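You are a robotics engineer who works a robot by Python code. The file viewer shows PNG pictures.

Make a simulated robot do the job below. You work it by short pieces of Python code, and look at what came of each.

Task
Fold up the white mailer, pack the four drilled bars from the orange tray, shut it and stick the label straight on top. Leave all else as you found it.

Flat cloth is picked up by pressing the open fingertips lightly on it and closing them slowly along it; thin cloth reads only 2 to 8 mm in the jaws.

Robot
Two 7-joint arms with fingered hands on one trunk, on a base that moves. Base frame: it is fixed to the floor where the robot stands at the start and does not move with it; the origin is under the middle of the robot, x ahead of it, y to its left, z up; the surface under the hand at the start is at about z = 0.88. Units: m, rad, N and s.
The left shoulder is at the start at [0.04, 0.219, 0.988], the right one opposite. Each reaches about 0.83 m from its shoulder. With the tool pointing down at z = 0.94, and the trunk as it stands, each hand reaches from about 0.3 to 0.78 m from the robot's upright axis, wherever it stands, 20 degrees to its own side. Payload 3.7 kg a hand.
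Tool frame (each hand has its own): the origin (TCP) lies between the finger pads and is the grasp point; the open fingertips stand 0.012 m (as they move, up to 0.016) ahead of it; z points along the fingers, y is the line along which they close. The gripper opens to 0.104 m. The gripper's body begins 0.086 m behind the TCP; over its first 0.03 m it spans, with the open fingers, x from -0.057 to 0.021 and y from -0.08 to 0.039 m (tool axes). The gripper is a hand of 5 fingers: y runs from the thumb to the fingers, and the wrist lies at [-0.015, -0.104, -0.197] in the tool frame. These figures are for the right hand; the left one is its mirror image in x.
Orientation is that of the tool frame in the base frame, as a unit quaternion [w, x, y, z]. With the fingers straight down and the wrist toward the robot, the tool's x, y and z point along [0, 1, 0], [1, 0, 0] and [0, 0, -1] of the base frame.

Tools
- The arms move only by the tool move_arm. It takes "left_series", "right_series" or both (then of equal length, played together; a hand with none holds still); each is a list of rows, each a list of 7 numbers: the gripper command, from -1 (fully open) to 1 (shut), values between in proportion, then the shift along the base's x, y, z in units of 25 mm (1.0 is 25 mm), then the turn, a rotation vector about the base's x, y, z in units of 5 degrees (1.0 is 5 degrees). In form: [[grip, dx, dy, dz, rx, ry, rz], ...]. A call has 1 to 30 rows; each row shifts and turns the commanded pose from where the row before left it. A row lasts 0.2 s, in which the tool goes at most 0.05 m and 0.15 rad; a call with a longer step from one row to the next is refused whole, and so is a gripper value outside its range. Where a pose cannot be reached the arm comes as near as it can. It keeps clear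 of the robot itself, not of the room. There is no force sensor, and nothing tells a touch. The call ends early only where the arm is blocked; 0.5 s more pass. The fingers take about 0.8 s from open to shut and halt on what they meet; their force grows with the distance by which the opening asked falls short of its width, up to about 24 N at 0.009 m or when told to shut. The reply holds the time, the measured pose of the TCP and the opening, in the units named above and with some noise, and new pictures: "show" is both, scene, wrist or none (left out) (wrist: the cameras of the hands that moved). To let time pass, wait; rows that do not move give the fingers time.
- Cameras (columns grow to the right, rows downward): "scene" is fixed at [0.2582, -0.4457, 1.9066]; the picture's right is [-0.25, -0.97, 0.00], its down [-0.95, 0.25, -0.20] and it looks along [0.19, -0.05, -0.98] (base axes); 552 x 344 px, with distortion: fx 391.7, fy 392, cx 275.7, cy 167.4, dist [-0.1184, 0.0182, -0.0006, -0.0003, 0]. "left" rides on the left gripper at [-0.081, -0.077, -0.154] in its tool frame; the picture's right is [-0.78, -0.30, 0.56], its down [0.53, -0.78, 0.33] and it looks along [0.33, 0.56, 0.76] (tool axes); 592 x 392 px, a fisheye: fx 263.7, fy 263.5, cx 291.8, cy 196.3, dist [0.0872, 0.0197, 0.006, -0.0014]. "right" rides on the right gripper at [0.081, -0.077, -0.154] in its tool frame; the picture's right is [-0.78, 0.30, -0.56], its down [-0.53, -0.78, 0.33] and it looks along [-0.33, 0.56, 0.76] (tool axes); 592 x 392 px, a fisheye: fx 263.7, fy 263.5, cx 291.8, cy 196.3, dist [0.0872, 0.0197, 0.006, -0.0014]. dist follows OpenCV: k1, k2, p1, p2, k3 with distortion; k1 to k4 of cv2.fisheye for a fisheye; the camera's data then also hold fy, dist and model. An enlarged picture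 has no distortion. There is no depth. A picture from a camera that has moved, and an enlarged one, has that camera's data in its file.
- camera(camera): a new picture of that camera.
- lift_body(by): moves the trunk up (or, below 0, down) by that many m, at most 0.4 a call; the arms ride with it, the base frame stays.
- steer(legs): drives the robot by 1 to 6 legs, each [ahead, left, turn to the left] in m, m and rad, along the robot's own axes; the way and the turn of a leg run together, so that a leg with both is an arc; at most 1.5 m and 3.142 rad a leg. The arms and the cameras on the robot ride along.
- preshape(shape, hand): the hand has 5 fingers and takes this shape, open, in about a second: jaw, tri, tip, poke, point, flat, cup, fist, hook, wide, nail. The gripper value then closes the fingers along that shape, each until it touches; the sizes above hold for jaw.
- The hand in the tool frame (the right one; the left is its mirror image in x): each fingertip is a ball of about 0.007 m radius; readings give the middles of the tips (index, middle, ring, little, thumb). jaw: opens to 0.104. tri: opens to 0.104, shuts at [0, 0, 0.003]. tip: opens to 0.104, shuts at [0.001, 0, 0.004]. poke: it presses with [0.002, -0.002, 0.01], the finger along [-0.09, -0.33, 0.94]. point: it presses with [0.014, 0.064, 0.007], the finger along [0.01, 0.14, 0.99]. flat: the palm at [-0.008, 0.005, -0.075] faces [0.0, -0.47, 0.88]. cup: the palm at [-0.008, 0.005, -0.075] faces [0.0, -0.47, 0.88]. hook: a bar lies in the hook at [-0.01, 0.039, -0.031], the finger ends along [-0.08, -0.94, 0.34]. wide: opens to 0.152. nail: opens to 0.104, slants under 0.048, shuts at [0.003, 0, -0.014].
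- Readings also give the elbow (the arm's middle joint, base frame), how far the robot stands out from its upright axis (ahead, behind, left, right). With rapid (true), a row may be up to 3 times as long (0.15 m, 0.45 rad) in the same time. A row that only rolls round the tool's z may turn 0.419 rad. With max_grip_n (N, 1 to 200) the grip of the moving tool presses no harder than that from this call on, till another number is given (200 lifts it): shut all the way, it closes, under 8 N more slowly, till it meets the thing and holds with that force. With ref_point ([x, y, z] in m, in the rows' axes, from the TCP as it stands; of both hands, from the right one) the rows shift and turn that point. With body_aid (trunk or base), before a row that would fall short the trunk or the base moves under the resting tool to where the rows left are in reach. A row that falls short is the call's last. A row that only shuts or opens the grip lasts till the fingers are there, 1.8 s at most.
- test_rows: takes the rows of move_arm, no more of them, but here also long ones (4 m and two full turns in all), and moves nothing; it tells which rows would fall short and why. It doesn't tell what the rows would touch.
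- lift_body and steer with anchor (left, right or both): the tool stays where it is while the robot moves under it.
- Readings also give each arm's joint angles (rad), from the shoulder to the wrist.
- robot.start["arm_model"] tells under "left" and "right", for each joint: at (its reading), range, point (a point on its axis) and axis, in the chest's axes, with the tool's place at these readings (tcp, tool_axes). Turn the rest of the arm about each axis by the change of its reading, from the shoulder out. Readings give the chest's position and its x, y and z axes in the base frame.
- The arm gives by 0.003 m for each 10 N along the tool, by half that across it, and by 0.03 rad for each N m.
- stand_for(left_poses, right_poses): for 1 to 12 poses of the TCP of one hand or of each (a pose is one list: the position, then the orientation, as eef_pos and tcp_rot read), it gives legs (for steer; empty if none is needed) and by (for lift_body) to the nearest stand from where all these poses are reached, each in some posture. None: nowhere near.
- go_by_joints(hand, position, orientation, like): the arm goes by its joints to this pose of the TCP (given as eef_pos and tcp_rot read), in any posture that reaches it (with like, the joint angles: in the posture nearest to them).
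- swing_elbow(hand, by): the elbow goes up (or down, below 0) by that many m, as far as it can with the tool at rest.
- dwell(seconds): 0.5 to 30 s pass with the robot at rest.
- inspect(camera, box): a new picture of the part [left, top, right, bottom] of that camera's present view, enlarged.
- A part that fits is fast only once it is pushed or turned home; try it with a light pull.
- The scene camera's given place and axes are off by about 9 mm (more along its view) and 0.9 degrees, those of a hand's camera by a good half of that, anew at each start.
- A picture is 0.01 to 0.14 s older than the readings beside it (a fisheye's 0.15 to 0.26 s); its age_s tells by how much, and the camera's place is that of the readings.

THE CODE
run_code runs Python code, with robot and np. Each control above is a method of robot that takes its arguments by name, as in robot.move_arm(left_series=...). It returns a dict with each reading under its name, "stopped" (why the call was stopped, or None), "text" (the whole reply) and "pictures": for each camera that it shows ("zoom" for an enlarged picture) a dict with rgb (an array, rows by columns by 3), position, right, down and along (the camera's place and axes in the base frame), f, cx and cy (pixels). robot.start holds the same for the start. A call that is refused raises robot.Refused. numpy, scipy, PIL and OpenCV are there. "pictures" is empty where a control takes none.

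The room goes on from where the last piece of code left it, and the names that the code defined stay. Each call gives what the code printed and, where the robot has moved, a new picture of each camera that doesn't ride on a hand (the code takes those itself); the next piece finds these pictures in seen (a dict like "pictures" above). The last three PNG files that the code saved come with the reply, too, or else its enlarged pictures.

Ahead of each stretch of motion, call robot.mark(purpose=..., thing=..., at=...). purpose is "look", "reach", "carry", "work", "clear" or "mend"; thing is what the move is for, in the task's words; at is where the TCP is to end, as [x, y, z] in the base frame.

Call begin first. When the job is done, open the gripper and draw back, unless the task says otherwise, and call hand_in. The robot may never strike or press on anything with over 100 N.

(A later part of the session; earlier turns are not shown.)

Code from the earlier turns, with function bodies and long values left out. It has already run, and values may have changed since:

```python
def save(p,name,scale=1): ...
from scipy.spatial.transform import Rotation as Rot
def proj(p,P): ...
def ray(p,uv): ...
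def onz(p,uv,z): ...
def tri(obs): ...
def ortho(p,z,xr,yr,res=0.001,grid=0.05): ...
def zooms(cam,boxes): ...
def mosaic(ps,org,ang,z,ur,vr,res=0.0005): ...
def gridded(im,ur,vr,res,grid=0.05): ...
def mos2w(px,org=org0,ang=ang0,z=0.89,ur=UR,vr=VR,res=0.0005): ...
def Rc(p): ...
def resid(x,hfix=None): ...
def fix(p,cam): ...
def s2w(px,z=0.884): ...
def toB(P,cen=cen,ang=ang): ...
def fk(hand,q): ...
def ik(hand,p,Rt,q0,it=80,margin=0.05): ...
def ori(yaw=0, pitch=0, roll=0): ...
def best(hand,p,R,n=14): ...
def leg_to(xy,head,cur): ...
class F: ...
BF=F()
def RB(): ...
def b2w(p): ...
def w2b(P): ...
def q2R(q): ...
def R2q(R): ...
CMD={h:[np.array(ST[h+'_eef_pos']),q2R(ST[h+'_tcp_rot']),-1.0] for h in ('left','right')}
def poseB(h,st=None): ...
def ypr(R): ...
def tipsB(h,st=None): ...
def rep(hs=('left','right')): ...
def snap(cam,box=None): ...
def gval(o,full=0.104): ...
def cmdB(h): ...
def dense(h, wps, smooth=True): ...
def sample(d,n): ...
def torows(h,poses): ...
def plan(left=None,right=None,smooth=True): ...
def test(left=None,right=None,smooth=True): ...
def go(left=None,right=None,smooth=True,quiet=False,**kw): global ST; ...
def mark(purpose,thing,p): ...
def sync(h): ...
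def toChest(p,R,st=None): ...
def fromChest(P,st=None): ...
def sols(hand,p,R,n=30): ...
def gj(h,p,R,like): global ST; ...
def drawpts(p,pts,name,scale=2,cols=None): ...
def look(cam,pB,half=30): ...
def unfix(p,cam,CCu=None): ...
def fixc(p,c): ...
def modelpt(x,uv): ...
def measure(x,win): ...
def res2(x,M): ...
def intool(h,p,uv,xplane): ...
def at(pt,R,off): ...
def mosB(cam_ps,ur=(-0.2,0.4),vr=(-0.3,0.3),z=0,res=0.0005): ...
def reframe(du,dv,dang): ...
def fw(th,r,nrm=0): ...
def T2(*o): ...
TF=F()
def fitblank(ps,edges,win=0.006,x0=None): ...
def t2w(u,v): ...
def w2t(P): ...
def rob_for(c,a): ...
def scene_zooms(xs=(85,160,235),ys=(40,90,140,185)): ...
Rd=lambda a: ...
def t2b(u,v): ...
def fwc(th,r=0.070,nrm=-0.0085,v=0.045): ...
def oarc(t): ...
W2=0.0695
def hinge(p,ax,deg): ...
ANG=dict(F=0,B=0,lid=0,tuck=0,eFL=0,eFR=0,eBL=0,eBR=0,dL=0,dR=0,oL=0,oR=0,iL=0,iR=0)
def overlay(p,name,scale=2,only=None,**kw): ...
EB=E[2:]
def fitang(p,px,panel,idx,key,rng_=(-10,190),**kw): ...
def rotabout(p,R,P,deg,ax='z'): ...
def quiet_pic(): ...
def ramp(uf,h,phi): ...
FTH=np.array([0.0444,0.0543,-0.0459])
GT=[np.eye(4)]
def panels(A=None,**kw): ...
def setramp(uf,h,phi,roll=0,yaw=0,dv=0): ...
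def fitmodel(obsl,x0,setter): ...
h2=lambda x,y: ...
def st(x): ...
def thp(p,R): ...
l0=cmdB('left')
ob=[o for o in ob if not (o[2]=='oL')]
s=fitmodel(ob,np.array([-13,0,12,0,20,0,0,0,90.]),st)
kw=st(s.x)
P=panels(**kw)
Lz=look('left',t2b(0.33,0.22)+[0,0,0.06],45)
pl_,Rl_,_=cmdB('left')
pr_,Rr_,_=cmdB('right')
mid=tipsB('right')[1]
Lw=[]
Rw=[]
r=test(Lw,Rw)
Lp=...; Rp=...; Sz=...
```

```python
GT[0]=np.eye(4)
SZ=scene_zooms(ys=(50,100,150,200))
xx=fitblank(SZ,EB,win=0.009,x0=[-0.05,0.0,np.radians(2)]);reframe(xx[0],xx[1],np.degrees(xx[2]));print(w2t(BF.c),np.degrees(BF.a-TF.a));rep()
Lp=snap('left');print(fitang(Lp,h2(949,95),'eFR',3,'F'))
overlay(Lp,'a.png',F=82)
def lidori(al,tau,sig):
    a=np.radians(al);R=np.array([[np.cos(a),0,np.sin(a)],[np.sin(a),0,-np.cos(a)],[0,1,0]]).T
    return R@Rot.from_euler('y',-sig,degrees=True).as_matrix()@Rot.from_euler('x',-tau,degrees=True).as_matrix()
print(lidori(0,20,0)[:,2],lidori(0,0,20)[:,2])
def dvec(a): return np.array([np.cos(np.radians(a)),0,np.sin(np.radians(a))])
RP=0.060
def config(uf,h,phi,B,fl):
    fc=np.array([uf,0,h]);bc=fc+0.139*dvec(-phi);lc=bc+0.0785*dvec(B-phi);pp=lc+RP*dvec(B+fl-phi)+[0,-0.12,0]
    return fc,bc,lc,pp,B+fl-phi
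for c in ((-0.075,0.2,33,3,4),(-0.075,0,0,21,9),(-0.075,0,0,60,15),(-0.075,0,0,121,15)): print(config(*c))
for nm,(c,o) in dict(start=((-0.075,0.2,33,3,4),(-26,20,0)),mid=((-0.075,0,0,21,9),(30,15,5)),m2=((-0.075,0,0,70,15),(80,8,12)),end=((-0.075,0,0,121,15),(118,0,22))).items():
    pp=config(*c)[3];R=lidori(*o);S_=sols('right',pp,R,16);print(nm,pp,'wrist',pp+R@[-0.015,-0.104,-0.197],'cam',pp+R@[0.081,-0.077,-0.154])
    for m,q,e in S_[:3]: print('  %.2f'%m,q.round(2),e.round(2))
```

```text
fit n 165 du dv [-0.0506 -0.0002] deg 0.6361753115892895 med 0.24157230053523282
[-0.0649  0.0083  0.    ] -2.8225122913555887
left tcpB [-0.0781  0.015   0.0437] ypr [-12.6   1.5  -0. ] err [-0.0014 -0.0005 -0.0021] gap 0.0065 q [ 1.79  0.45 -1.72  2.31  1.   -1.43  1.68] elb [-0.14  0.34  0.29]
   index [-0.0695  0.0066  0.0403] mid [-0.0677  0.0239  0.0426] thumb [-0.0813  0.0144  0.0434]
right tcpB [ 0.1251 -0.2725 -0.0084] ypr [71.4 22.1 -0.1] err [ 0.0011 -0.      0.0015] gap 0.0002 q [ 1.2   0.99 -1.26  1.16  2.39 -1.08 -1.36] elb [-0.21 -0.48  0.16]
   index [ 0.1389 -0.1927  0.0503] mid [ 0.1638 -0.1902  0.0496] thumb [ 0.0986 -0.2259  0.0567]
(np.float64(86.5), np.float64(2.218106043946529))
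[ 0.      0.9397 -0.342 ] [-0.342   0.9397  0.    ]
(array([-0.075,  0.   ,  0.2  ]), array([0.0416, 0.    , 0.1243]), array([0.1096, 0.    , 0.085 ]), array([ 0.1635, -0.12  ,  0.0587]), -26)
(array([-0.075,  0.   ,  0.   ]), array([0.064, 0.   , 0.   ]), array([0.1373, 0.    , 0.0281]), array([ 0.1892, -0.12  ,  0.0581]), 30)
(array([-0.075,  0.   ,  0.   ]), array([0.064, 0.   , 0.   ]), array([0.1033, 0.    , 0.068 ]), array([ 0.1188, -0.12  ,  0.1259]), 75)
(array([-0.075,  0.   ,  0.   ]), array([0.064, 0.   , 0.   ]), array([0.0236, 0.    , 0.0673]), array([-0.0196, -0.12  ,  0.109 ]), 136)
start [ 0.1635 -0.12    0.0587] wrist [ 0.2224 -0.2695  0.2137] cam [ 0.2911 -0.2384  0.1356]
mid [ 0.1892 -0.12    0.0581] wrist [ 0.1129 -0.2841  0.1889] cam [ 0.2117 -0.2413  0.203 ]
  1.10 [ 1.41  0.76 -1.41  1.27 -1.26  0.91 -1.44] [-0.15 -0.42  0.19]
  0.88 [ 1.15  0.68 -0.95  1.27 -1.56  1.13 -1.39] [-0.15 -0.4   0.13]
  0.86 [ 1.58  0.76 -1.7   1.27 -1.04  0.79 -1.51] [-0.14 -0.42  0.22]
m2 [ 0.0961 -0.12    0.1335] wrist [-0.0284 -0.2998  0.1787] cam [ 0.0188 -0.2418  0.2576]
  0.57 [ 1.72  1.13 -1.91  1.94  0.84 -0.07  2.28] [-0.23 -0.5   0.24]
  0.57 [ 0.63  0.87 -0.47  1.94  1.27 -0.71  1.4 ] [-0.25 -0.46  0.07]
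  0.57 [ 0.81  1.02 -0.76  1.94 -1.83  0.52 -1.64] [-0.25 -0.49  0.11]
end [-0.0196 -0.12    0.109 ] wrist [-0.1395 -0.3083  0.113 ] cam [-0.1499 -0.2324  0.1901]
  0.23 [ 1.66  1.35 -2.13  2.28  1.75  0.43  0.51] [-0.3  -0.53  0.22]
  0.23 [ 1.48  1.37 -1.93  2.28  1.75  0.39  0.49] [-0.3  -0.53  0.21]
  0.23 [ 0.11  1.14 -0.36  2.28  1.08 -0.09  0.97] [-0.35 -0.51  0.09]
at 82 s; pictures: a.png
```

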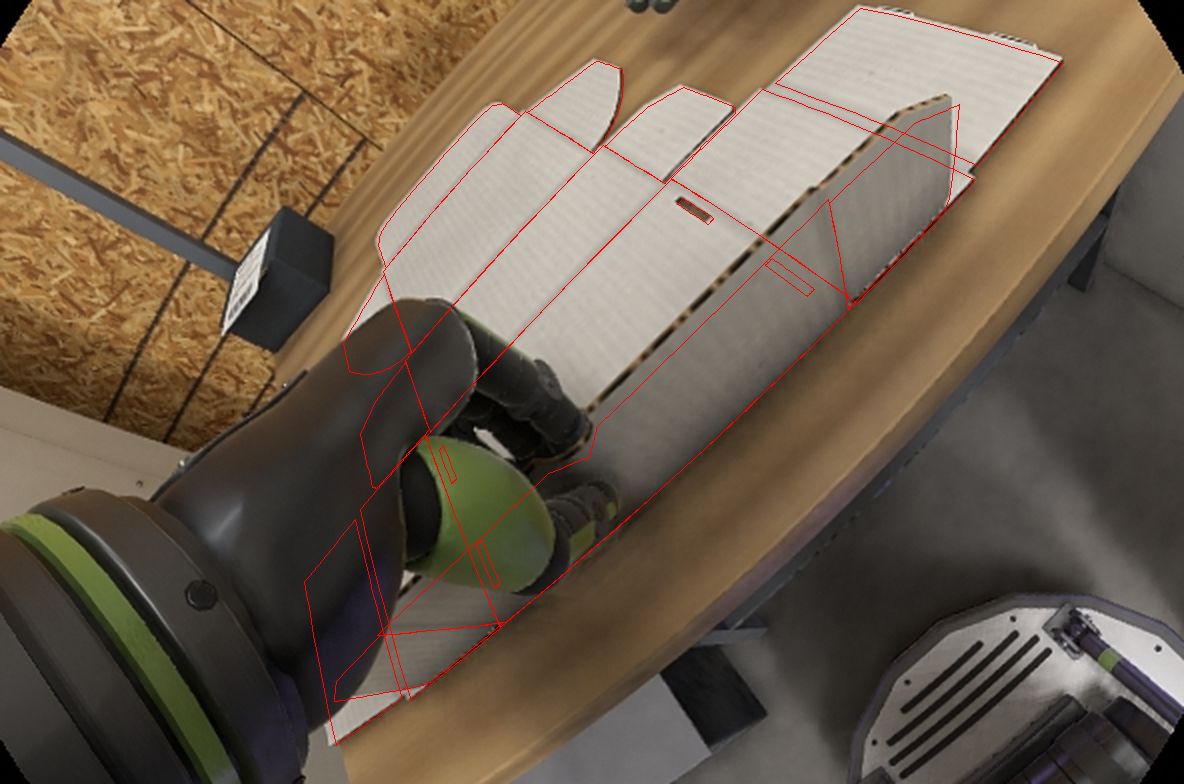

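```python
ANG['F']=86.5
for nm,(c,o) in dict(start=((-0.095,0.2,33,3,4),(-5,20,-10)),).items():
    pp=config(*c)[3];R=lidori(*o);S_=sols('right',pp,R,16);print(nm,pp,'wrist',pp+R@[-0.015,-0.104,-0.197])
    for m,q,e in S_[:4]: print('  %.2f'%m,q.round(2),e.round(2))
pl_,Rl_,_=cmdB('left');pr_,Rr_,_=cmdB('right')
Lw=[((-0.074,0.015,0.045),ori(-6,0),gval(0.024),-4),((-0.0725,0.015,0.024),ori(0,0),None,-4),(None,None,1,-2),(None,None,1,-3)]
Rw=[(pr_+[0,0,0.05],Rr_,None),((0.12,-0.25,0.12),lidori(95,5,35),None),((0.135,-0.24,0.14),lidori(40,15,5),None),((0.14,-0.235,0.14),lidori(-5,20,-10),None)]
r=test(Lw,Rw)
```

```text
start [ 0.1435 -0.12    0.0587] wrist [ 0.1173 -0.2647  0.2268]
  0.65 [ 1.44  0.71 -1.33  1.26 -1.25  1.35 -0.81] [-0.14 -0.41  0.2 ]
  0.57 [ 1.81  0.68 -1.99  1.26 -0.79  1.09 -0.98] [-0.14 -0.4   0.28]
  0.54 [ 1.3   0.67 -1.08  1.26 -1.41  1.47 -0.78] [-0.14 -0.4   0.17]
  0.43 [ 1.2   0.61 -0.87  1.26  1.59 -1.58  2.37] [-0.13 -0.39  0.14]
28 rows: every row is in reach
left fingertips at the last pose, as now bent (base frame): [[0.361, -0.238, 0.901], [0.366, -0.222, 0.903], [0.369, -0.206, 0.905], [0.379, -0.193, 0.917], [0.351, -0.228, 0.905]]
right fingertips at the last pose, as now bent (base frame): [[0.429, -0.59, 0.94], [0.409, -0.577, 0.931], [0.391, -0.567, 0.942], [0.372, -0.56, 0.97], [0.452, -0.614, 0.982]]
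at 82 s; pictures: scene
```

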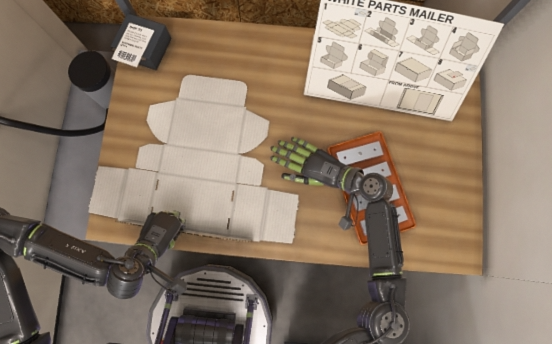

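```python
mark('reach','side flap of the mailer lid',Rw[-1][0]);go(Lw,Rw,max_grip_n=24)
ST=robot.preshape(shape='jaw',hand='right');CMD['right'][2]=-1.0
print(ST['left_fingertips']);rep()
SZ=scene_zooms(ys=(50,100,150,200))
xx=fitblank(SZ,EB,win=0.008);reframe(xx[0],xx[1],np.degrees(xx[2]));print(w2t(BF.c),np.degrees(BF.a-TF.a))
overlay(snap('left'),'a.png');overlay(snap('right'),'b.png')
```

```text
28 rows, t 88.0
left tcpB [-0.0721  0.0147  0.0246] ypr [-0.3 -0.   0.2] err [ 0.0004 -0.0003  0.0006] gap 0.0068 q [ 1.76  0.36 -1.75  2.25  1.01 -1.56  1.89] elb [-0.13  0.31  0.28]
   index [-0.0631  0.0107  0.0223] mid [-0.0622  0.0259  0.0209] thumb [-0.0776  0.0143  0.0244]
right tcpB [ 0.1398 -0.2339  0.1415] ypr [-99.9 -69.2  -5.2] err [-0.0002  0.0011  0.0015] gap 0.0002 q [ 1.91  0.84 -1.9   1.12  2.34 -1.43  2.04] elb [-0.18 -0.44  0.29]
   index [ 0.1347 -0.2908  0.0594] mid [ 0.1116 -0.2858  0.0512] thumb [ 0.1645 -0.3036  0.1009]
[[-0.0077, 0.0079, 0.003], [0.0095, 0.0085, 0.0031], [0.0274, 0.0079, 0.0007], [0.0435, 0.0072, -0.0123], [-0.0022, -0.0045, 0.0013]]
left tcpB [-0.0727  0.0157  0.025 ] ypr [-0.   0.   0.3] err [-0.0002  0.0007  0.001 ] gap 0.0055 q [ 1.76  0.36 -1.75  2.25  1.01 -1.56  1.89] elb [-0.13  0.31  0.28]
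   index [-0.0648  0.008   0.022 ] mid [-0.0642  0.0252  0.0219] thumb [-0.0772  0.0135  0.0237]
right tcpB [ 0.1398 -0.2339  0.1417] ypr [-99.9 -69.1  -5. ] err [-0.0002  0.0011  0.0017] gap 0.0992 q [ 1.91  0.84 -1.89  1.12  2.34 -1.43  2.03] elb [-0.18 -0.44  0.3 ]
   index [ 0.1382 -0.2506  0.087 ] mid [ 0.1208 -0.2497  0.0826] thumb [ 0.1566 -0.2146  0.1892]
fit n 171 du dv [ 0.0064 -0.    ] deg -0.3401142701344991 med 0.21096373098402113
[-0.0585  0.008   0.    ] -3.162626561490088
at 89 s; pictures: scene, a.png, b.png
```

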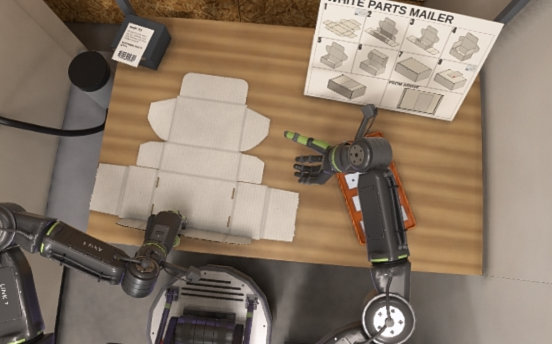

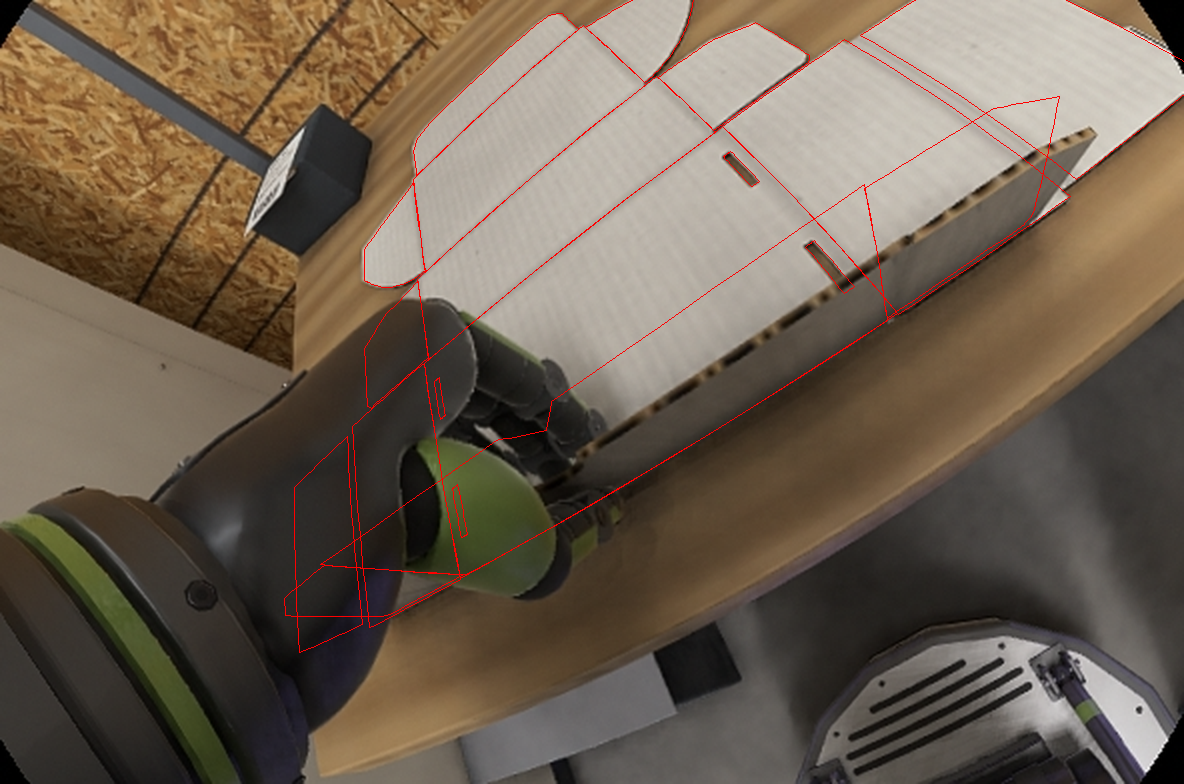

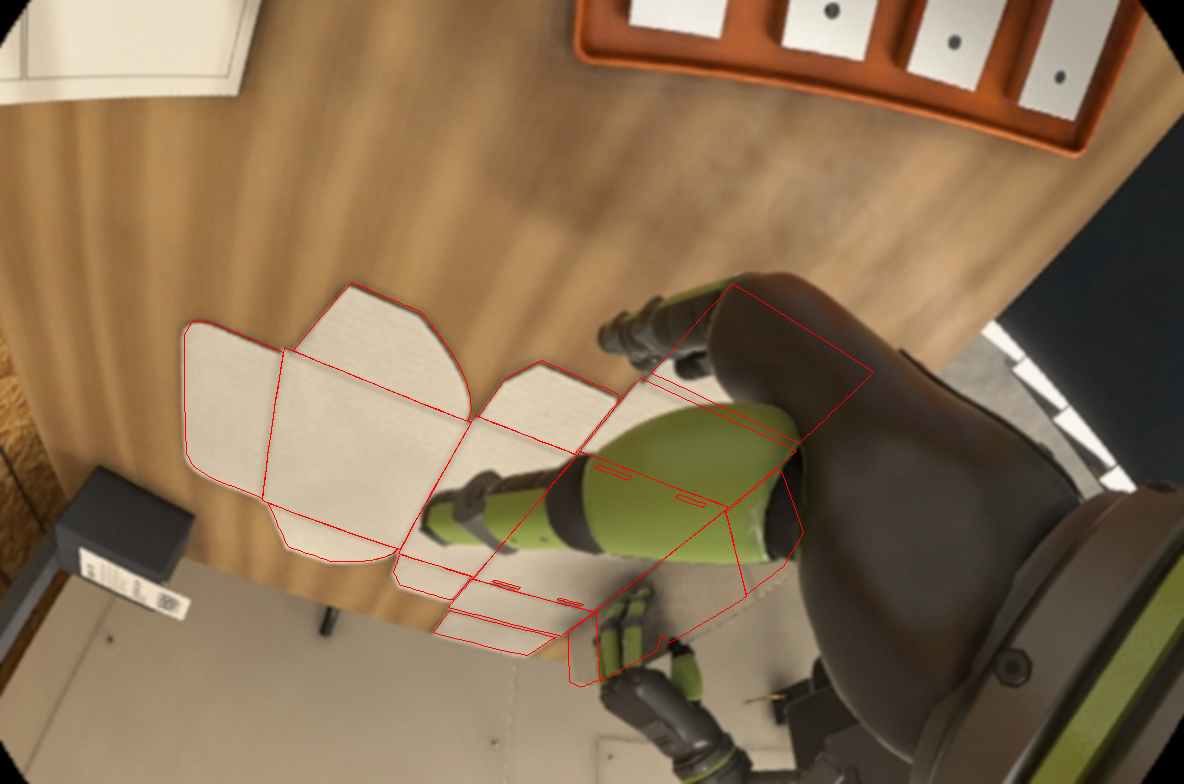

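```python
Lp=snap('left');print(fitang(Lp,h2(1094,131),'eFR',3,'F'));ANG['F']=74
pl_,Rl_,_=cmdB('left');PIN=(pl_.copy(),Rl_.copy())
Rs=lidori(-5,20,-10)
Lw=[(*ramp(-0.078,0.015,2),1,-1),(*ramp(-0.09,0.08,13),1,-2.2),(*ramp(-0.10,0.2,33),1,-4)]
Rw=[((0.138,-0.23,0.12),Rs,gval(0.045),-3.5),((0.138,-0.205,0.068),Rs,None,-3.7)]
r=test(Lw,Rw)
if 'every row' in r['text']:
    mark('carry','white mailer, lifted by its front wall',Lw[-1][0]);go(Lw,Rw);print(ST['right_fingertips'])
    setramp(-0.10,0.2,33);kw=dict(B=3,lid=4)
    Rp=snap('right');overlay(Rp,'a.png',**kw);Lp=snap('left');overlay(Lp,'b.png',**kw);Sz=snap('scene',[85,70,320,260]);overlay(Sz,'c.png',**kw)
```

```text
(np.float64(74.0), np.float64(1.9220653821386156))
8 rows: every row is in reach
left fingertips at the last pose, as now bent (base frame): [[0.341, -0.232, 1.1], [0.349, -0.216, 1.099], [0.356, -0.2, 1.103], [0.368, -0.188, 1.113], [0.335, -0.223, 1.109]]
right fingertips at the last pose, as now bent (base frame): [[0.461, -0.53, 0.895], [0.446, -0.521, 0.891], [0.428, -0.518, 0.891], [0.408, -0.521, 0.907], [0.493, -0.503, 0.996]]
8 rows, t 91.0
left tcpB [-0.0964  0.0155  0.2239] ypr [  0.1 -33.1   0.2] err [-0.0015  0.0009 -0.0014] gap 0.0054 q [ 2.05  0.32 -1.43  1.62  1.98 -1.8   1.32] elb [-0.16  0.3   0.37]
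   index [-0.0902  0.0117  0.2169] mid [-0.0915  0.0252  0.2165] thumb [-0.1012  0.0144  0.2255]
right tcpB [ 0.1402 -0.2047  0.0668] ypr [-100.   -69.3   -5.1] err [ 0.0022  0.0003 -0.0012] gap 0.0423 q [ 1.8   0.82 -1.93  1.18  2.34 -1.24  2.02] elb [-0.17 -0.44  0.27]
   index [ 0.1425 -0.2123  0.038 ] mid [ 0.1253 -0.2086  0.0387] thumb [ 0.1454 -0.1921  0.0947]
[[0.0061, 0.029, 0.0034], [-0.0114, 0.0296, 0.0043], [-0.0272, 0.0301, -0.0002], [-0.0434, 0.032, -0.0113], [0.0005, -0.0309, 0.0025]]
at 91 s; pictures: scene, a.png, b.png, c.png
```

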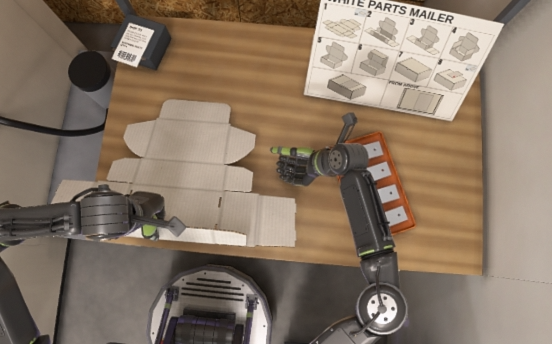

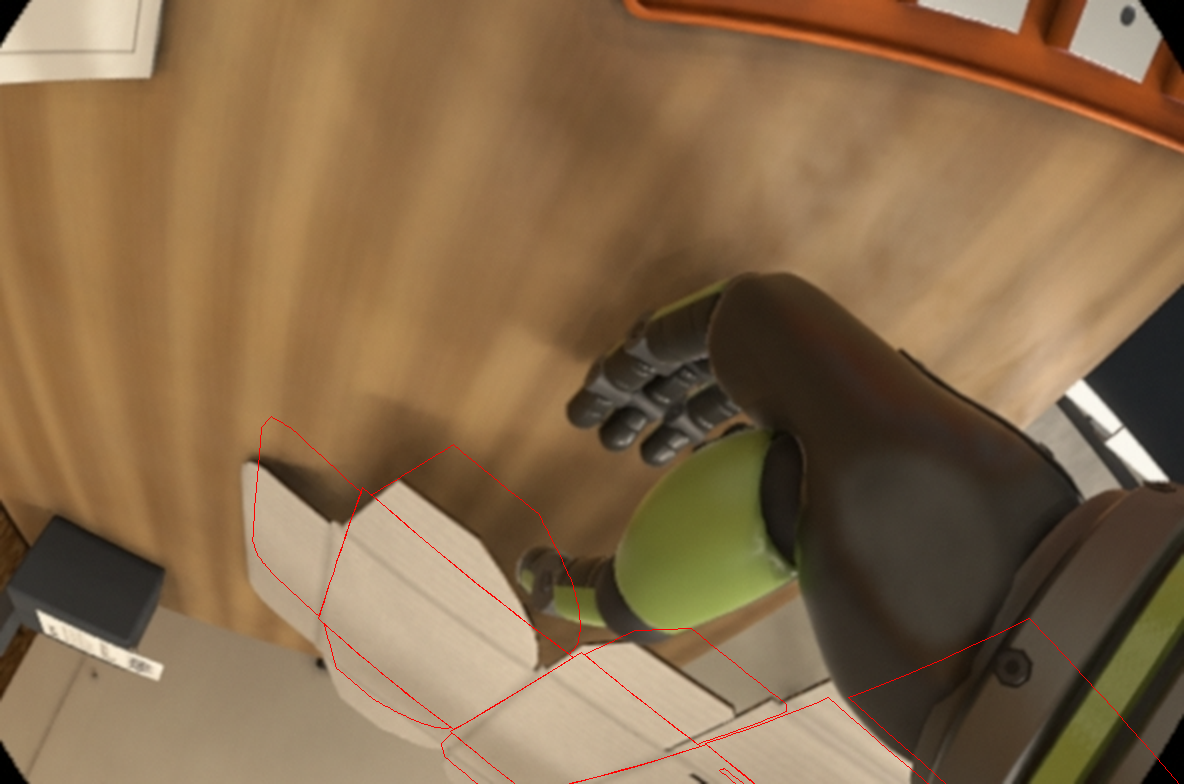

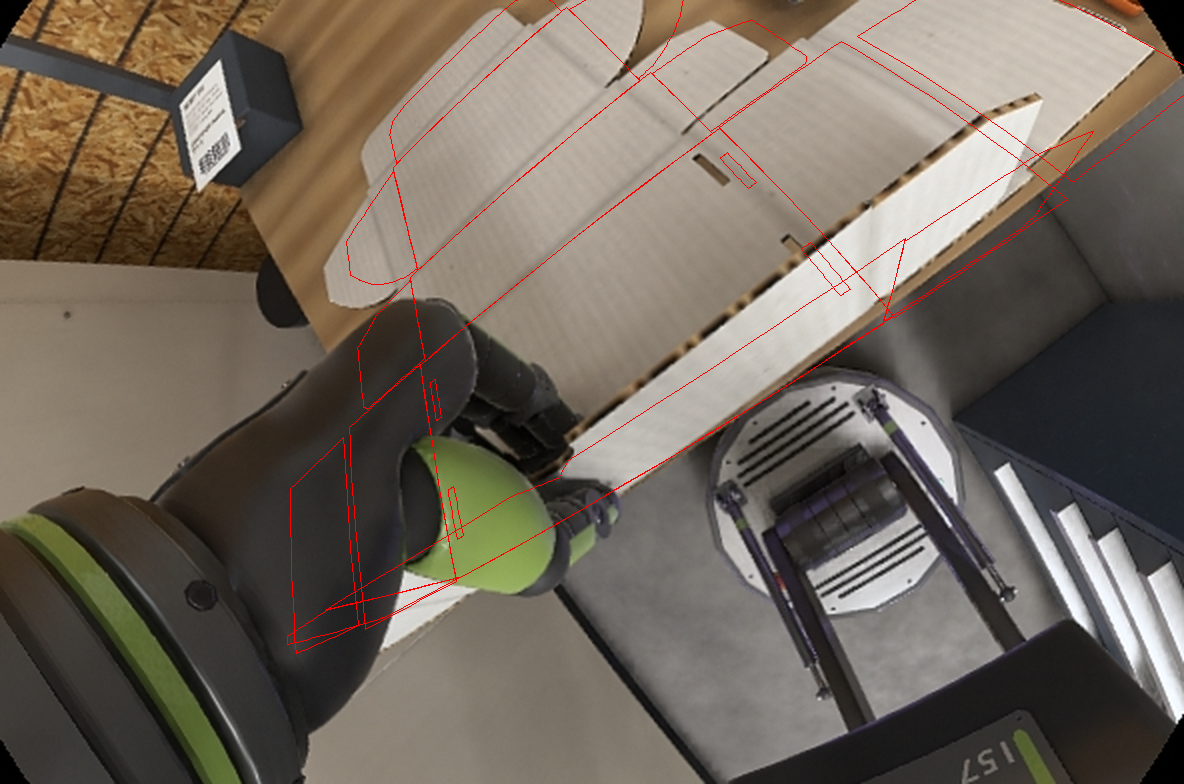

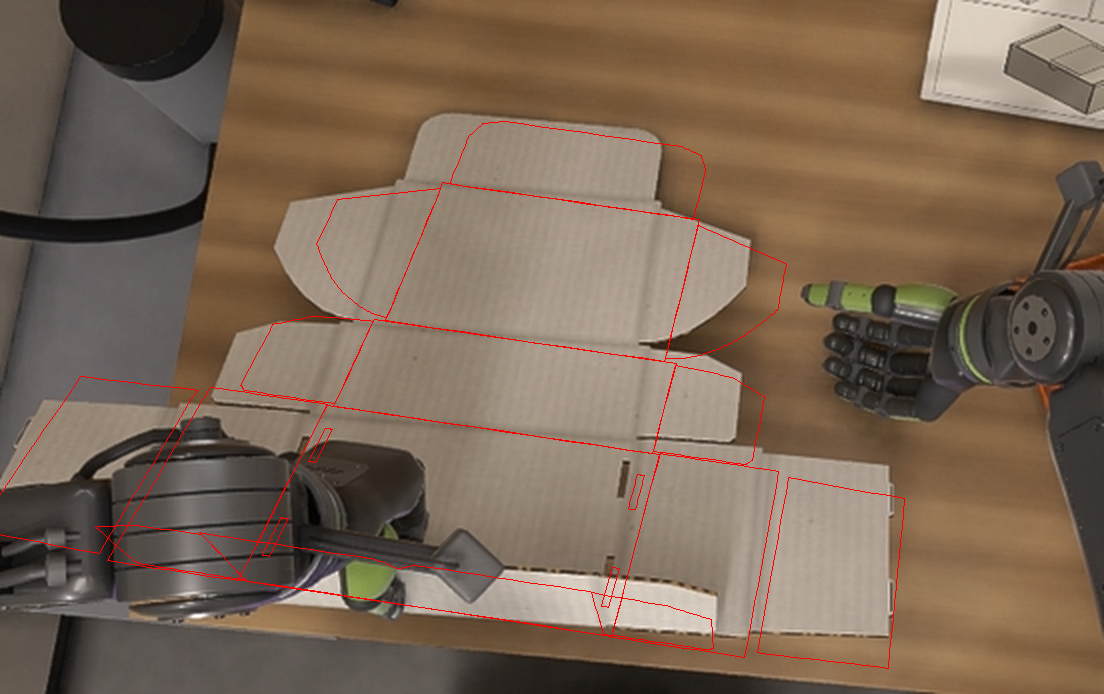

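```python
ob=[(Lp,h2(1041,96),'eFR',3,1),(Lp,h2(1153,51),'iR',1,1),(Lp,h2(711,21),'eBR',3,1),(Lp,h2(767,53),'eBR',2,1),(Lp,h2(323,270),'dL',7,1),(Lp,h2(329,301),'dL',6,1),(Lp,h2(367,188),'lid',2,1),
(Sz,h2(43,401),'iL',2,.5),(Sz,h2(889,466),'iR',2,.5),(Sz,h2(888,634),'iR',1,.5),(Sz,h2(396,180),'lid',2,.5),(Sz,h2(661,202),'lid',3,.5),(Sz,h2(750,240),'dR',7,.5),(Sz,h2(289,202),'dL',7,.5),
(Rp,h2(399,481),'dR',7,1),(Rp,h2(479,540),'dR',6,1),(Rp,h2(634,643),'eBR',3,1),(Rp,h2(734,708),'eBR',2,1)]
s=fitmodel(ob,np.array([-10,20,33,0,4,0,3,4,80.]),st);print(s.x,s.fun.round(1));kw=st(s.x);RAMP=s.x.copy()
P=panels(**kw);print(P['dR'][[0,3,6,7,8]],P['tuck'][[4,5]],P['base'])
overlay(Rp,'a.png',**kw)
```

```text
[-10.0864  19.9848  31.0553   2.0863   5.3706   0.2583   4.2969   1.0609  78.8453] [-0.7  0.8  1.2 -1.  -1.1 -0.6  0.1  0.6 -0.7 -0.3 -0.7  0.8 -1.4  2.2  0.4 -0.3 -0.4 -0.6 -0.7 -0.2  0.3 -0.5 -0.2 -0.7  0.1 -0.6  0.4 -0.3 -0.6 -1.9  0.3
 -0.4  0.2 -0.4  2.   0.6]
[[ 0.097  -0.0768  0.0887]
 [ 0.1136 -0.111   0.0808]
 [ 0.1529 -0.1416  0.062 ]
 [ 0.1924 -0.138   0.0429]
 [ 0.2097 -0.0666  0.0342]] [[ 0.268   0.1066  0.0052]
 [ 0.2785 -0.0329  0.0008]] [[-0.0926 -0.1071  0.1964]
 [-0.1091  0.1122  0.2033]
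 [ 0.0095  0.1234  0.1316]
 [ 0.0259 -0.0959  0.1247]]
at 91 s; pictures: a.png
```

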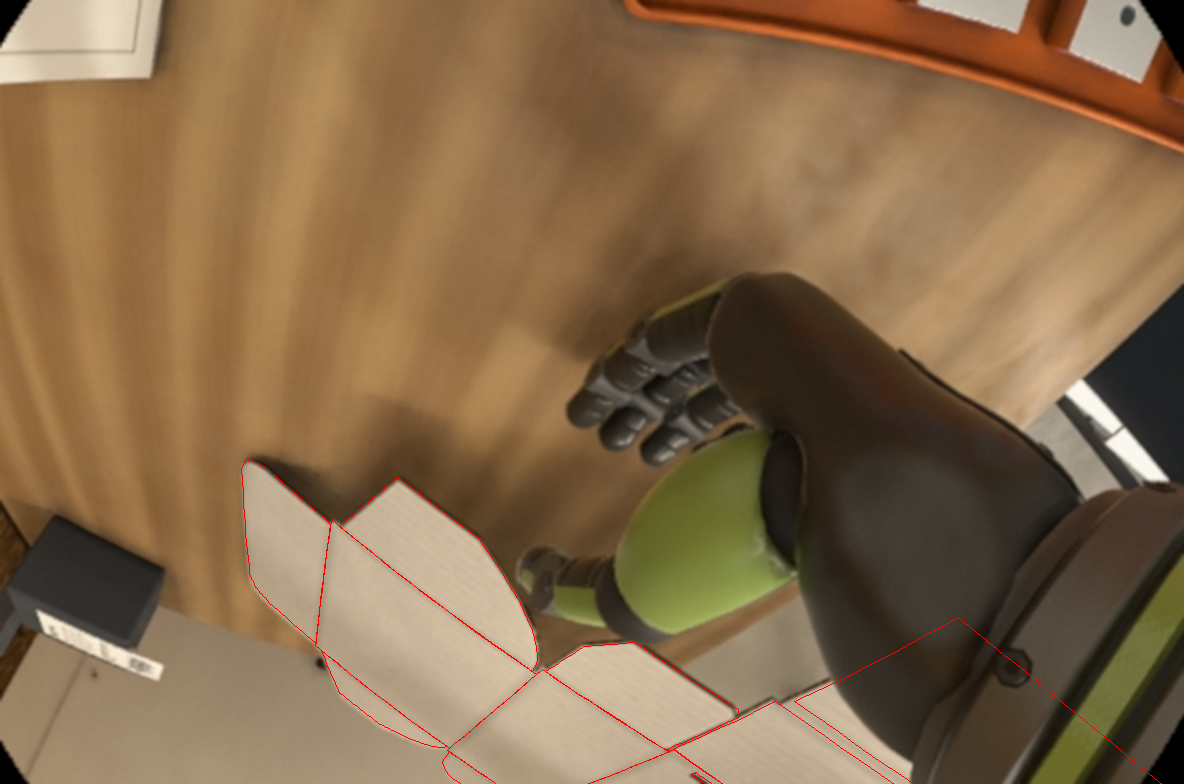

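```python
def lidpt(ul,vl,B,lid):
    T=GT[0]@hinge((W2,0,0),(0,-1,0),B)@hinge((0.148,0,0),(0,-1,0),lid);return (T@np.array([ul,vl,0,1]))[:3]
pp=lidpt(0.208,-0.12,kw['B'],kw['lid']);print(pp)
Rs2=lidori(-10,18,-10)
Rw=[(pp+[0,0,0.002],Rs2,None,0.025),(pp,None,1,-3),(None,None,1,-2)]
r=test(None,Rw)
if 'every row' in r['text']:
    mark('reach','side flap of the mailer lid',pp);go(None,Rw,max_grip_n=24);print(ST['right_fingertips'])
    Rp=snap('right');overlay(Rp,'a.png',**kw);Lp=snap('left');overlay(Lp,'b.png',**kw)
```

```text
[ 0.1503 -0.0947  0.063 ]
10 rows: every row is in reach
right fingertips at the last pose, as now bent (base frame): [[0.522, -0.423, 0.916], [0.508, -0.414, 0.919], [0.492, -0.409, 0.922], [0.473, -0.411, 0.927], [0.535, -0.409, 0.973]]
10 rows, t 95.0
right tcpB [ 0.1508 -0.0939  0.0628] ypr [-100.1  -70.1   -9.9] err [ 0.0005  0.0008 -0.0002] gap 0.0061 q [ 1.74  0.58 -1.89  1.11  2.37 -1.2   2.19] elb [-0.13 -0.38  0.27]
   index [ 0.1548 -0.0954  0.0524] mid [ 0.1389 -0.0928  0.0576] thumb [ 0.1517 -0.0926  0.0665]
[[0.0059, 0.0092, 0.0025], [-0.0108, 0.0071, 0.0015], [-0.0265, 0.0052, 0.0004], [-0.0426, 0.0068, -0.0118], [0.0, -0.004, 0.0001]]
at 95 s; pictures: scene, a.png, b.png
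```

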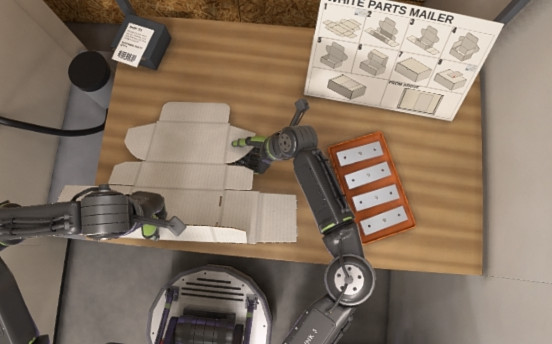

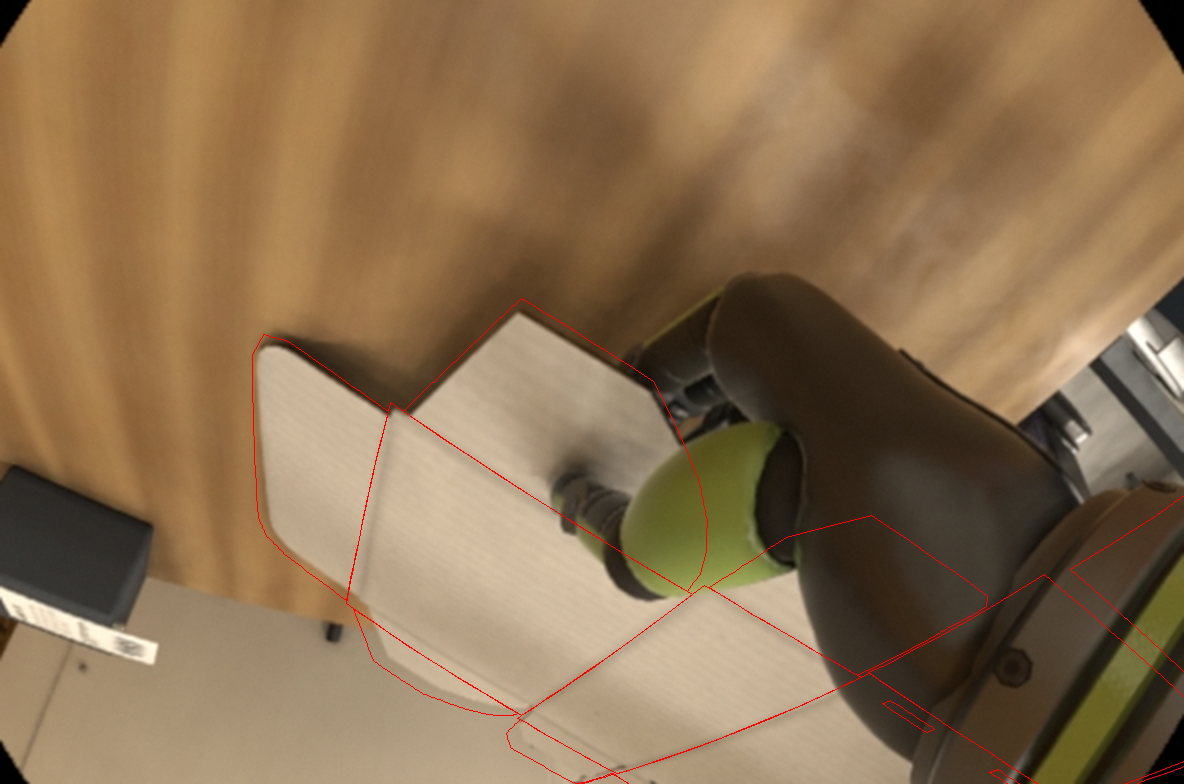

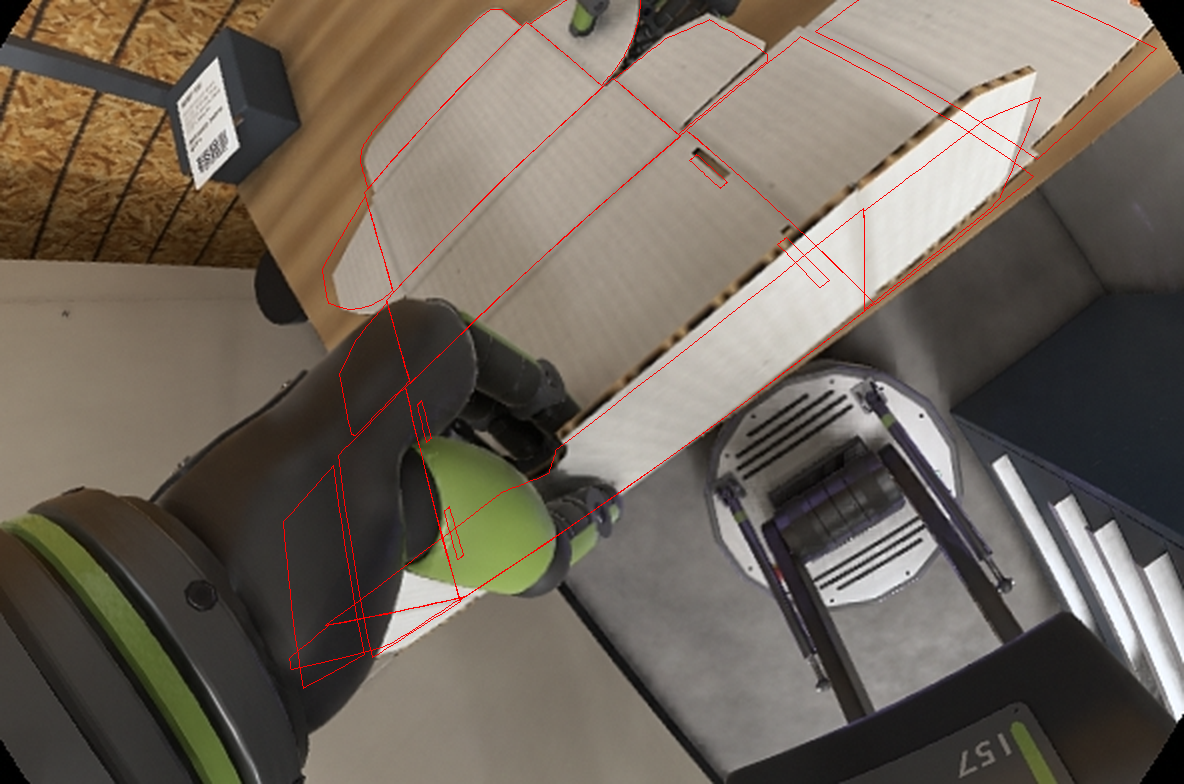

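```python
def leftpose(uf,h,phi,off=(-0.0065,0.015,0.025),pitch=0):
    Q=Rot.from_euler('y',phi,degrees=True).as_matrix();return np.array([uf,0,h])+Q@np.array(off),Q@ori(0,pitch)
Lw=[];Rw=[];l0=cmdB('left');r0=cmdB('right')
e0l=l0[0]-leftpose(-0.101,0.2,31)[0];e0r=r0[0]-config(-0.101,0.2,31,4.3,1)[3];print(e0l,e0r)
for s_ in np.linspace(0,1,9)[1:]:
    phi=31*(1-s_);B=4.3+21*s_;fl=1+9*s_;uf=-0.101+0.0315*s_
    h=(0.063+0.005*s_)-config(uf,0,phi,B,fl)[3][2];h=max(h,0)
    p,R=leftpose(uf,h,phi);Lw.append((p+e0l*(1-s_),R,1,-1))
    c=config(uf,h,phi,B,fl);Rw.append((c[3]+e0r*(1-s_),lidori(-10+38*s_,18-3*s_,-10+10*s_),1,-1))
for B in (33,41,49,57,65):
    c=config(-W2,0,0,B,B*0.36);Lw.append((None,None,1,-1));Rw.append((c[3],lidori(28+(B-25)*1.15,15-(B-25)*0.15,(B-25)*0.25),1,-1))
r=test(Lw,Rw)
if 'every row' in r['text']:
    mark('work','back wall of the white mailer',Rw[-1][0]);go(Lw,Rw);print(ST['right_fingertips'],ST['left_fingertips'])
    GT[0]=np.eye(4);kw=dict(B=65,lid=23,F=85)
    Rp=snap('right');overlay(Rp,'a.png',**kw);Lp=snap('left');overlay(Lp,'b.png',**kw);Sz=snap('scene',[85,70,320,260]);overlay(Sz,'c.png',**kw)
```

```text
[-0.0012 -0.0005  0.0005] [ 0.008   0.0253 -0.0041]
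15 rows: every row is in reach
left fingertips at the last pose, as now bent (base frame): [[0.363, -0.239, 0.904], [0.369, -0.222, 0.904], [0.374, -0.207, 0.908], [0.381, -0.193, 0.919], [0.353, -0.23, 0.906]]
right fingertips at the last pose, as now bent (base frame): [[0.483, -0.425, 1.016], [0.475, -0.425, 1.001], [0.467, -0.427, 0.986], [0.458, -0.439, 0.973], [0.469, -0.421, 1.015]]
15 rows, t 98.5
left tcpB [-0.0773  0.0163  0.0262] ypr [-0.5  0.   0.3] err [-0.0013  0.0013  0.0012] gap 0.0044 q [ 1.83  0.35 -1.81  2.24  1.04 -1.48  1.9 ] elb [-0.14  0.31  0.3 ]
   index [-0.0709  0.0113  0.0233] mid [-0.0705  0.0282  0.0233] thumb [-0.0823  0.0171  0.0254]
right tcpB [ 0.1063 -0.1212  0.1338] ypr [-58.1 -50.4  71.8] err [ 0.0019 -0.0012  0.0027] gap 0.0014 q [ 1.76  1.09 -1.94  1.88  1.33 -0.09  1.92] elb [-0.23 -0.5   0.24]
   index [ 0.1163 -0.1166  0.1385] mid [ 0.1103 -0.1217  0.1209] thumb [ 0.1022 -0.1175  0.136 ]
[[0.0079, 0.0077, 0.0046], [-0.0113, 0.007, 0.0025], [-0.0285, 0.0062, 0.0015], [-0.0426, 0.0062, -0.0111], [0.0016, -0.005, 0.0027]] [[-0.0049, 0.0065, 0.0029], [0.012, 0.0067, 0.003], [0.0273, 0.0086, -0.0012], [0.0427, 0.0078, -0.0119], [0.0008, -0.005, 0.0008]]
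at 99 s; pictures: scene, a.png, b.png, c.png
```

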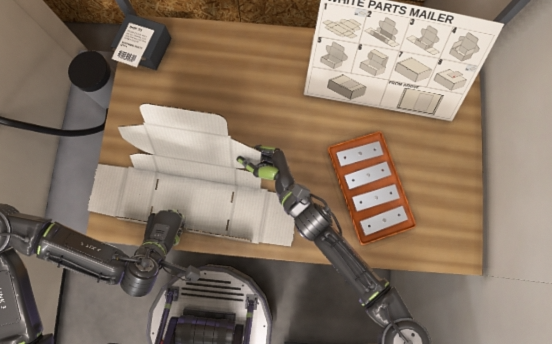

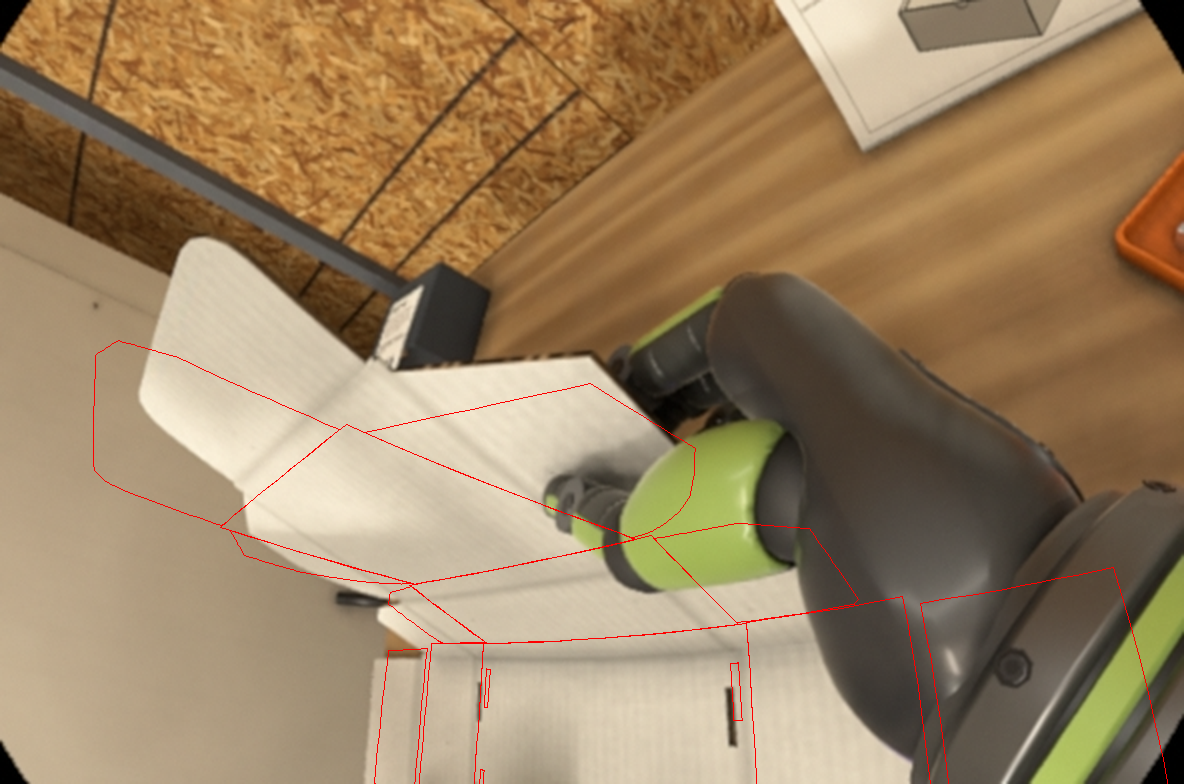

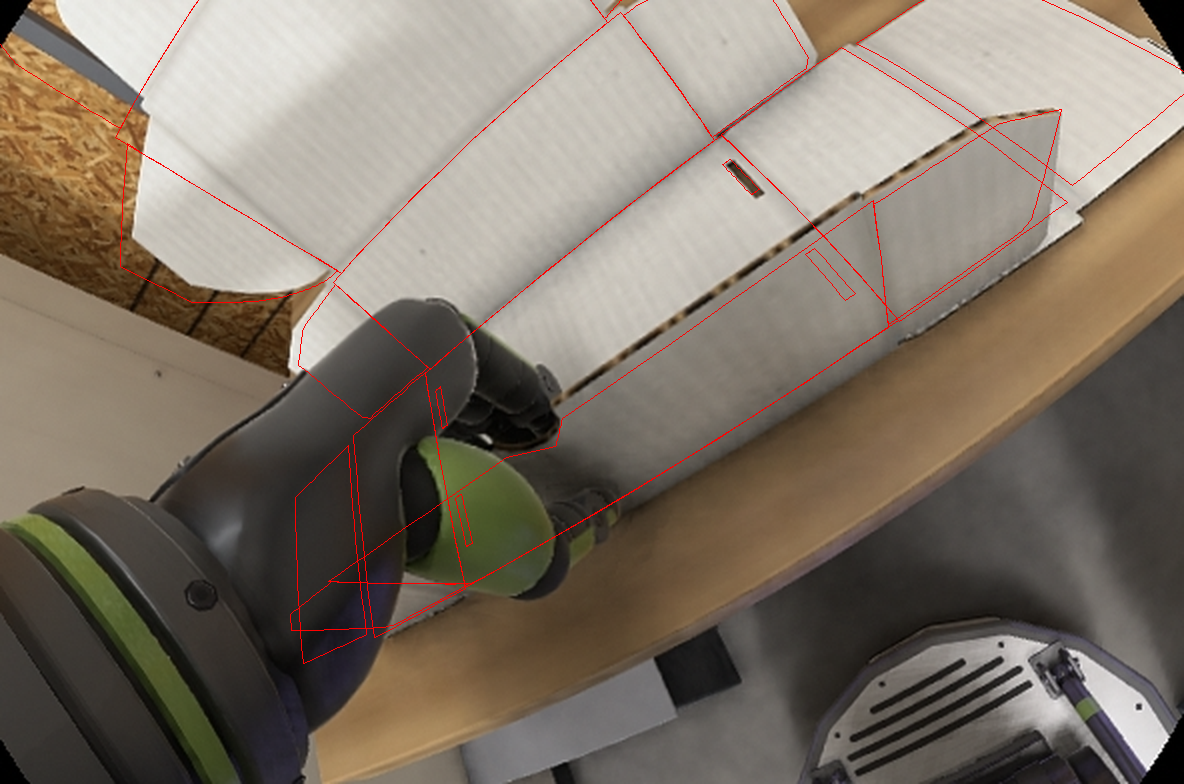

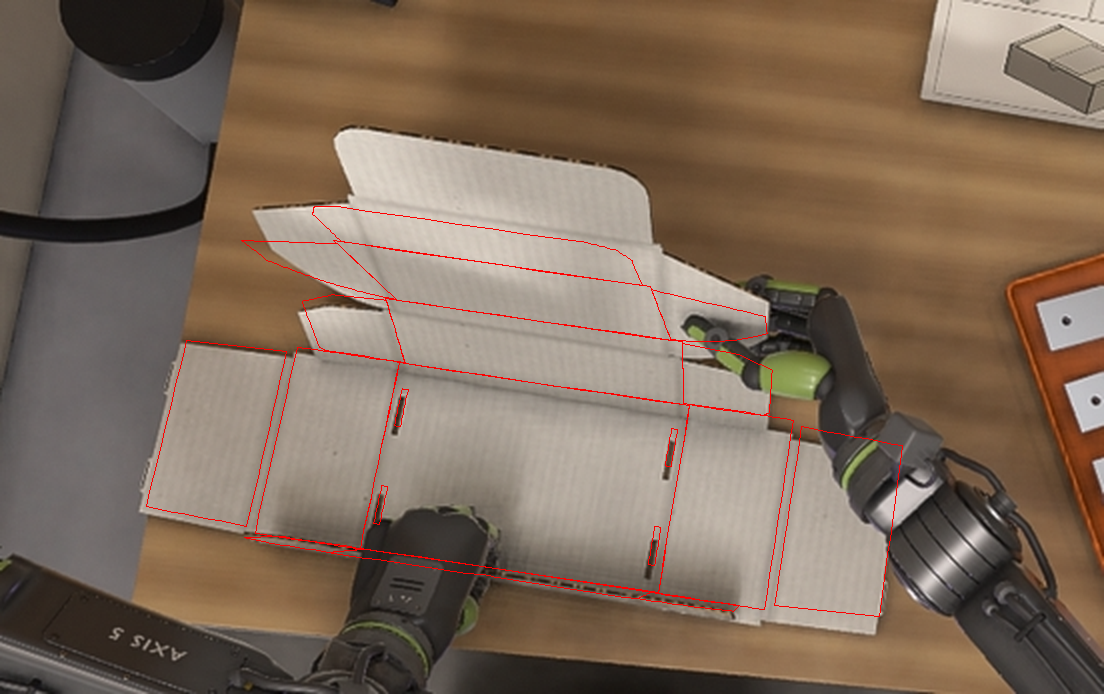

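```python
ob=[(Lp,h2(1058,111),'eFR',3,1),(Lp,h2(1083,221),'oR',1,1),(Lp,h2(848,45),'oR',2,1),(Lp,h2(132,236),'dL',7,1),(Lp,h2(186,285),'dL',6,1),(Lp,h2(141,109),'lid',2,1),(Lp,h2(327,270),'dL',0,1),(Lp,h2(603,5),'dR',0,1),
(Sz,h2(184,341),'iL',2,.5),(Sz,h2(140,511),'iL',1,.5),(Sz,h2(875,634),'iR',1,.5),(Sz,h2(347,197),'lid',2,.5),(Sz,h2(661,245),'lid',3,.5),(Sz,h2(253,211),'dL',7,.5),(Sz,h2(299,311),'eBL',3,.5),
(Rp,h2(369,361),'lid',3,1),(Rp,h2(236,484),'lid',2,1),(Rp,h2(374,659),'iL',2,1)]
s=fitmodel(ob,np.array([-7.5,0,0,0,0,0,65,8,90.]),st);print(s.x,s.fun.round(1));kw=st(s.x)
print(lidpt(0.208,-0.12,kw['B'],kw['lid']),poseB('right')[0],panels(**kw)['base'])
overlay(Lp,'b.png',**kw)
```

```text
[-7.7095  0.1344 -2.0634  0.3836 -0.7301  0.1636 61.2436 11.0342 96.3758] [ 0.1 -0.1  0.7  0.4  1.7  0.8 -2.3  2.   1.9  0.5 -3.7  0.1  1.6 -0.5  1.2  4.  -0.8  0.7  0.1  0.2  0.  -0.5 -0.1  0.4 -0.   0.9 -0.6 -0.6 -0.1 -1.6 -0.2
 -3.7 -1.9 -0.8  3.4 -2.4]
[ 0.1117 -0.1216  0.1334] [ 0.1063 -0.1212  0.1338] [[-0.0785 -0.1084  0.0006]
 [-0.0757  0.1116  0.0021]
 [ 0.0632  0.1099  0.0071]
 [ 0.0604 -0.1101  0.0056]]
at 99 s; pictures: b.png
```

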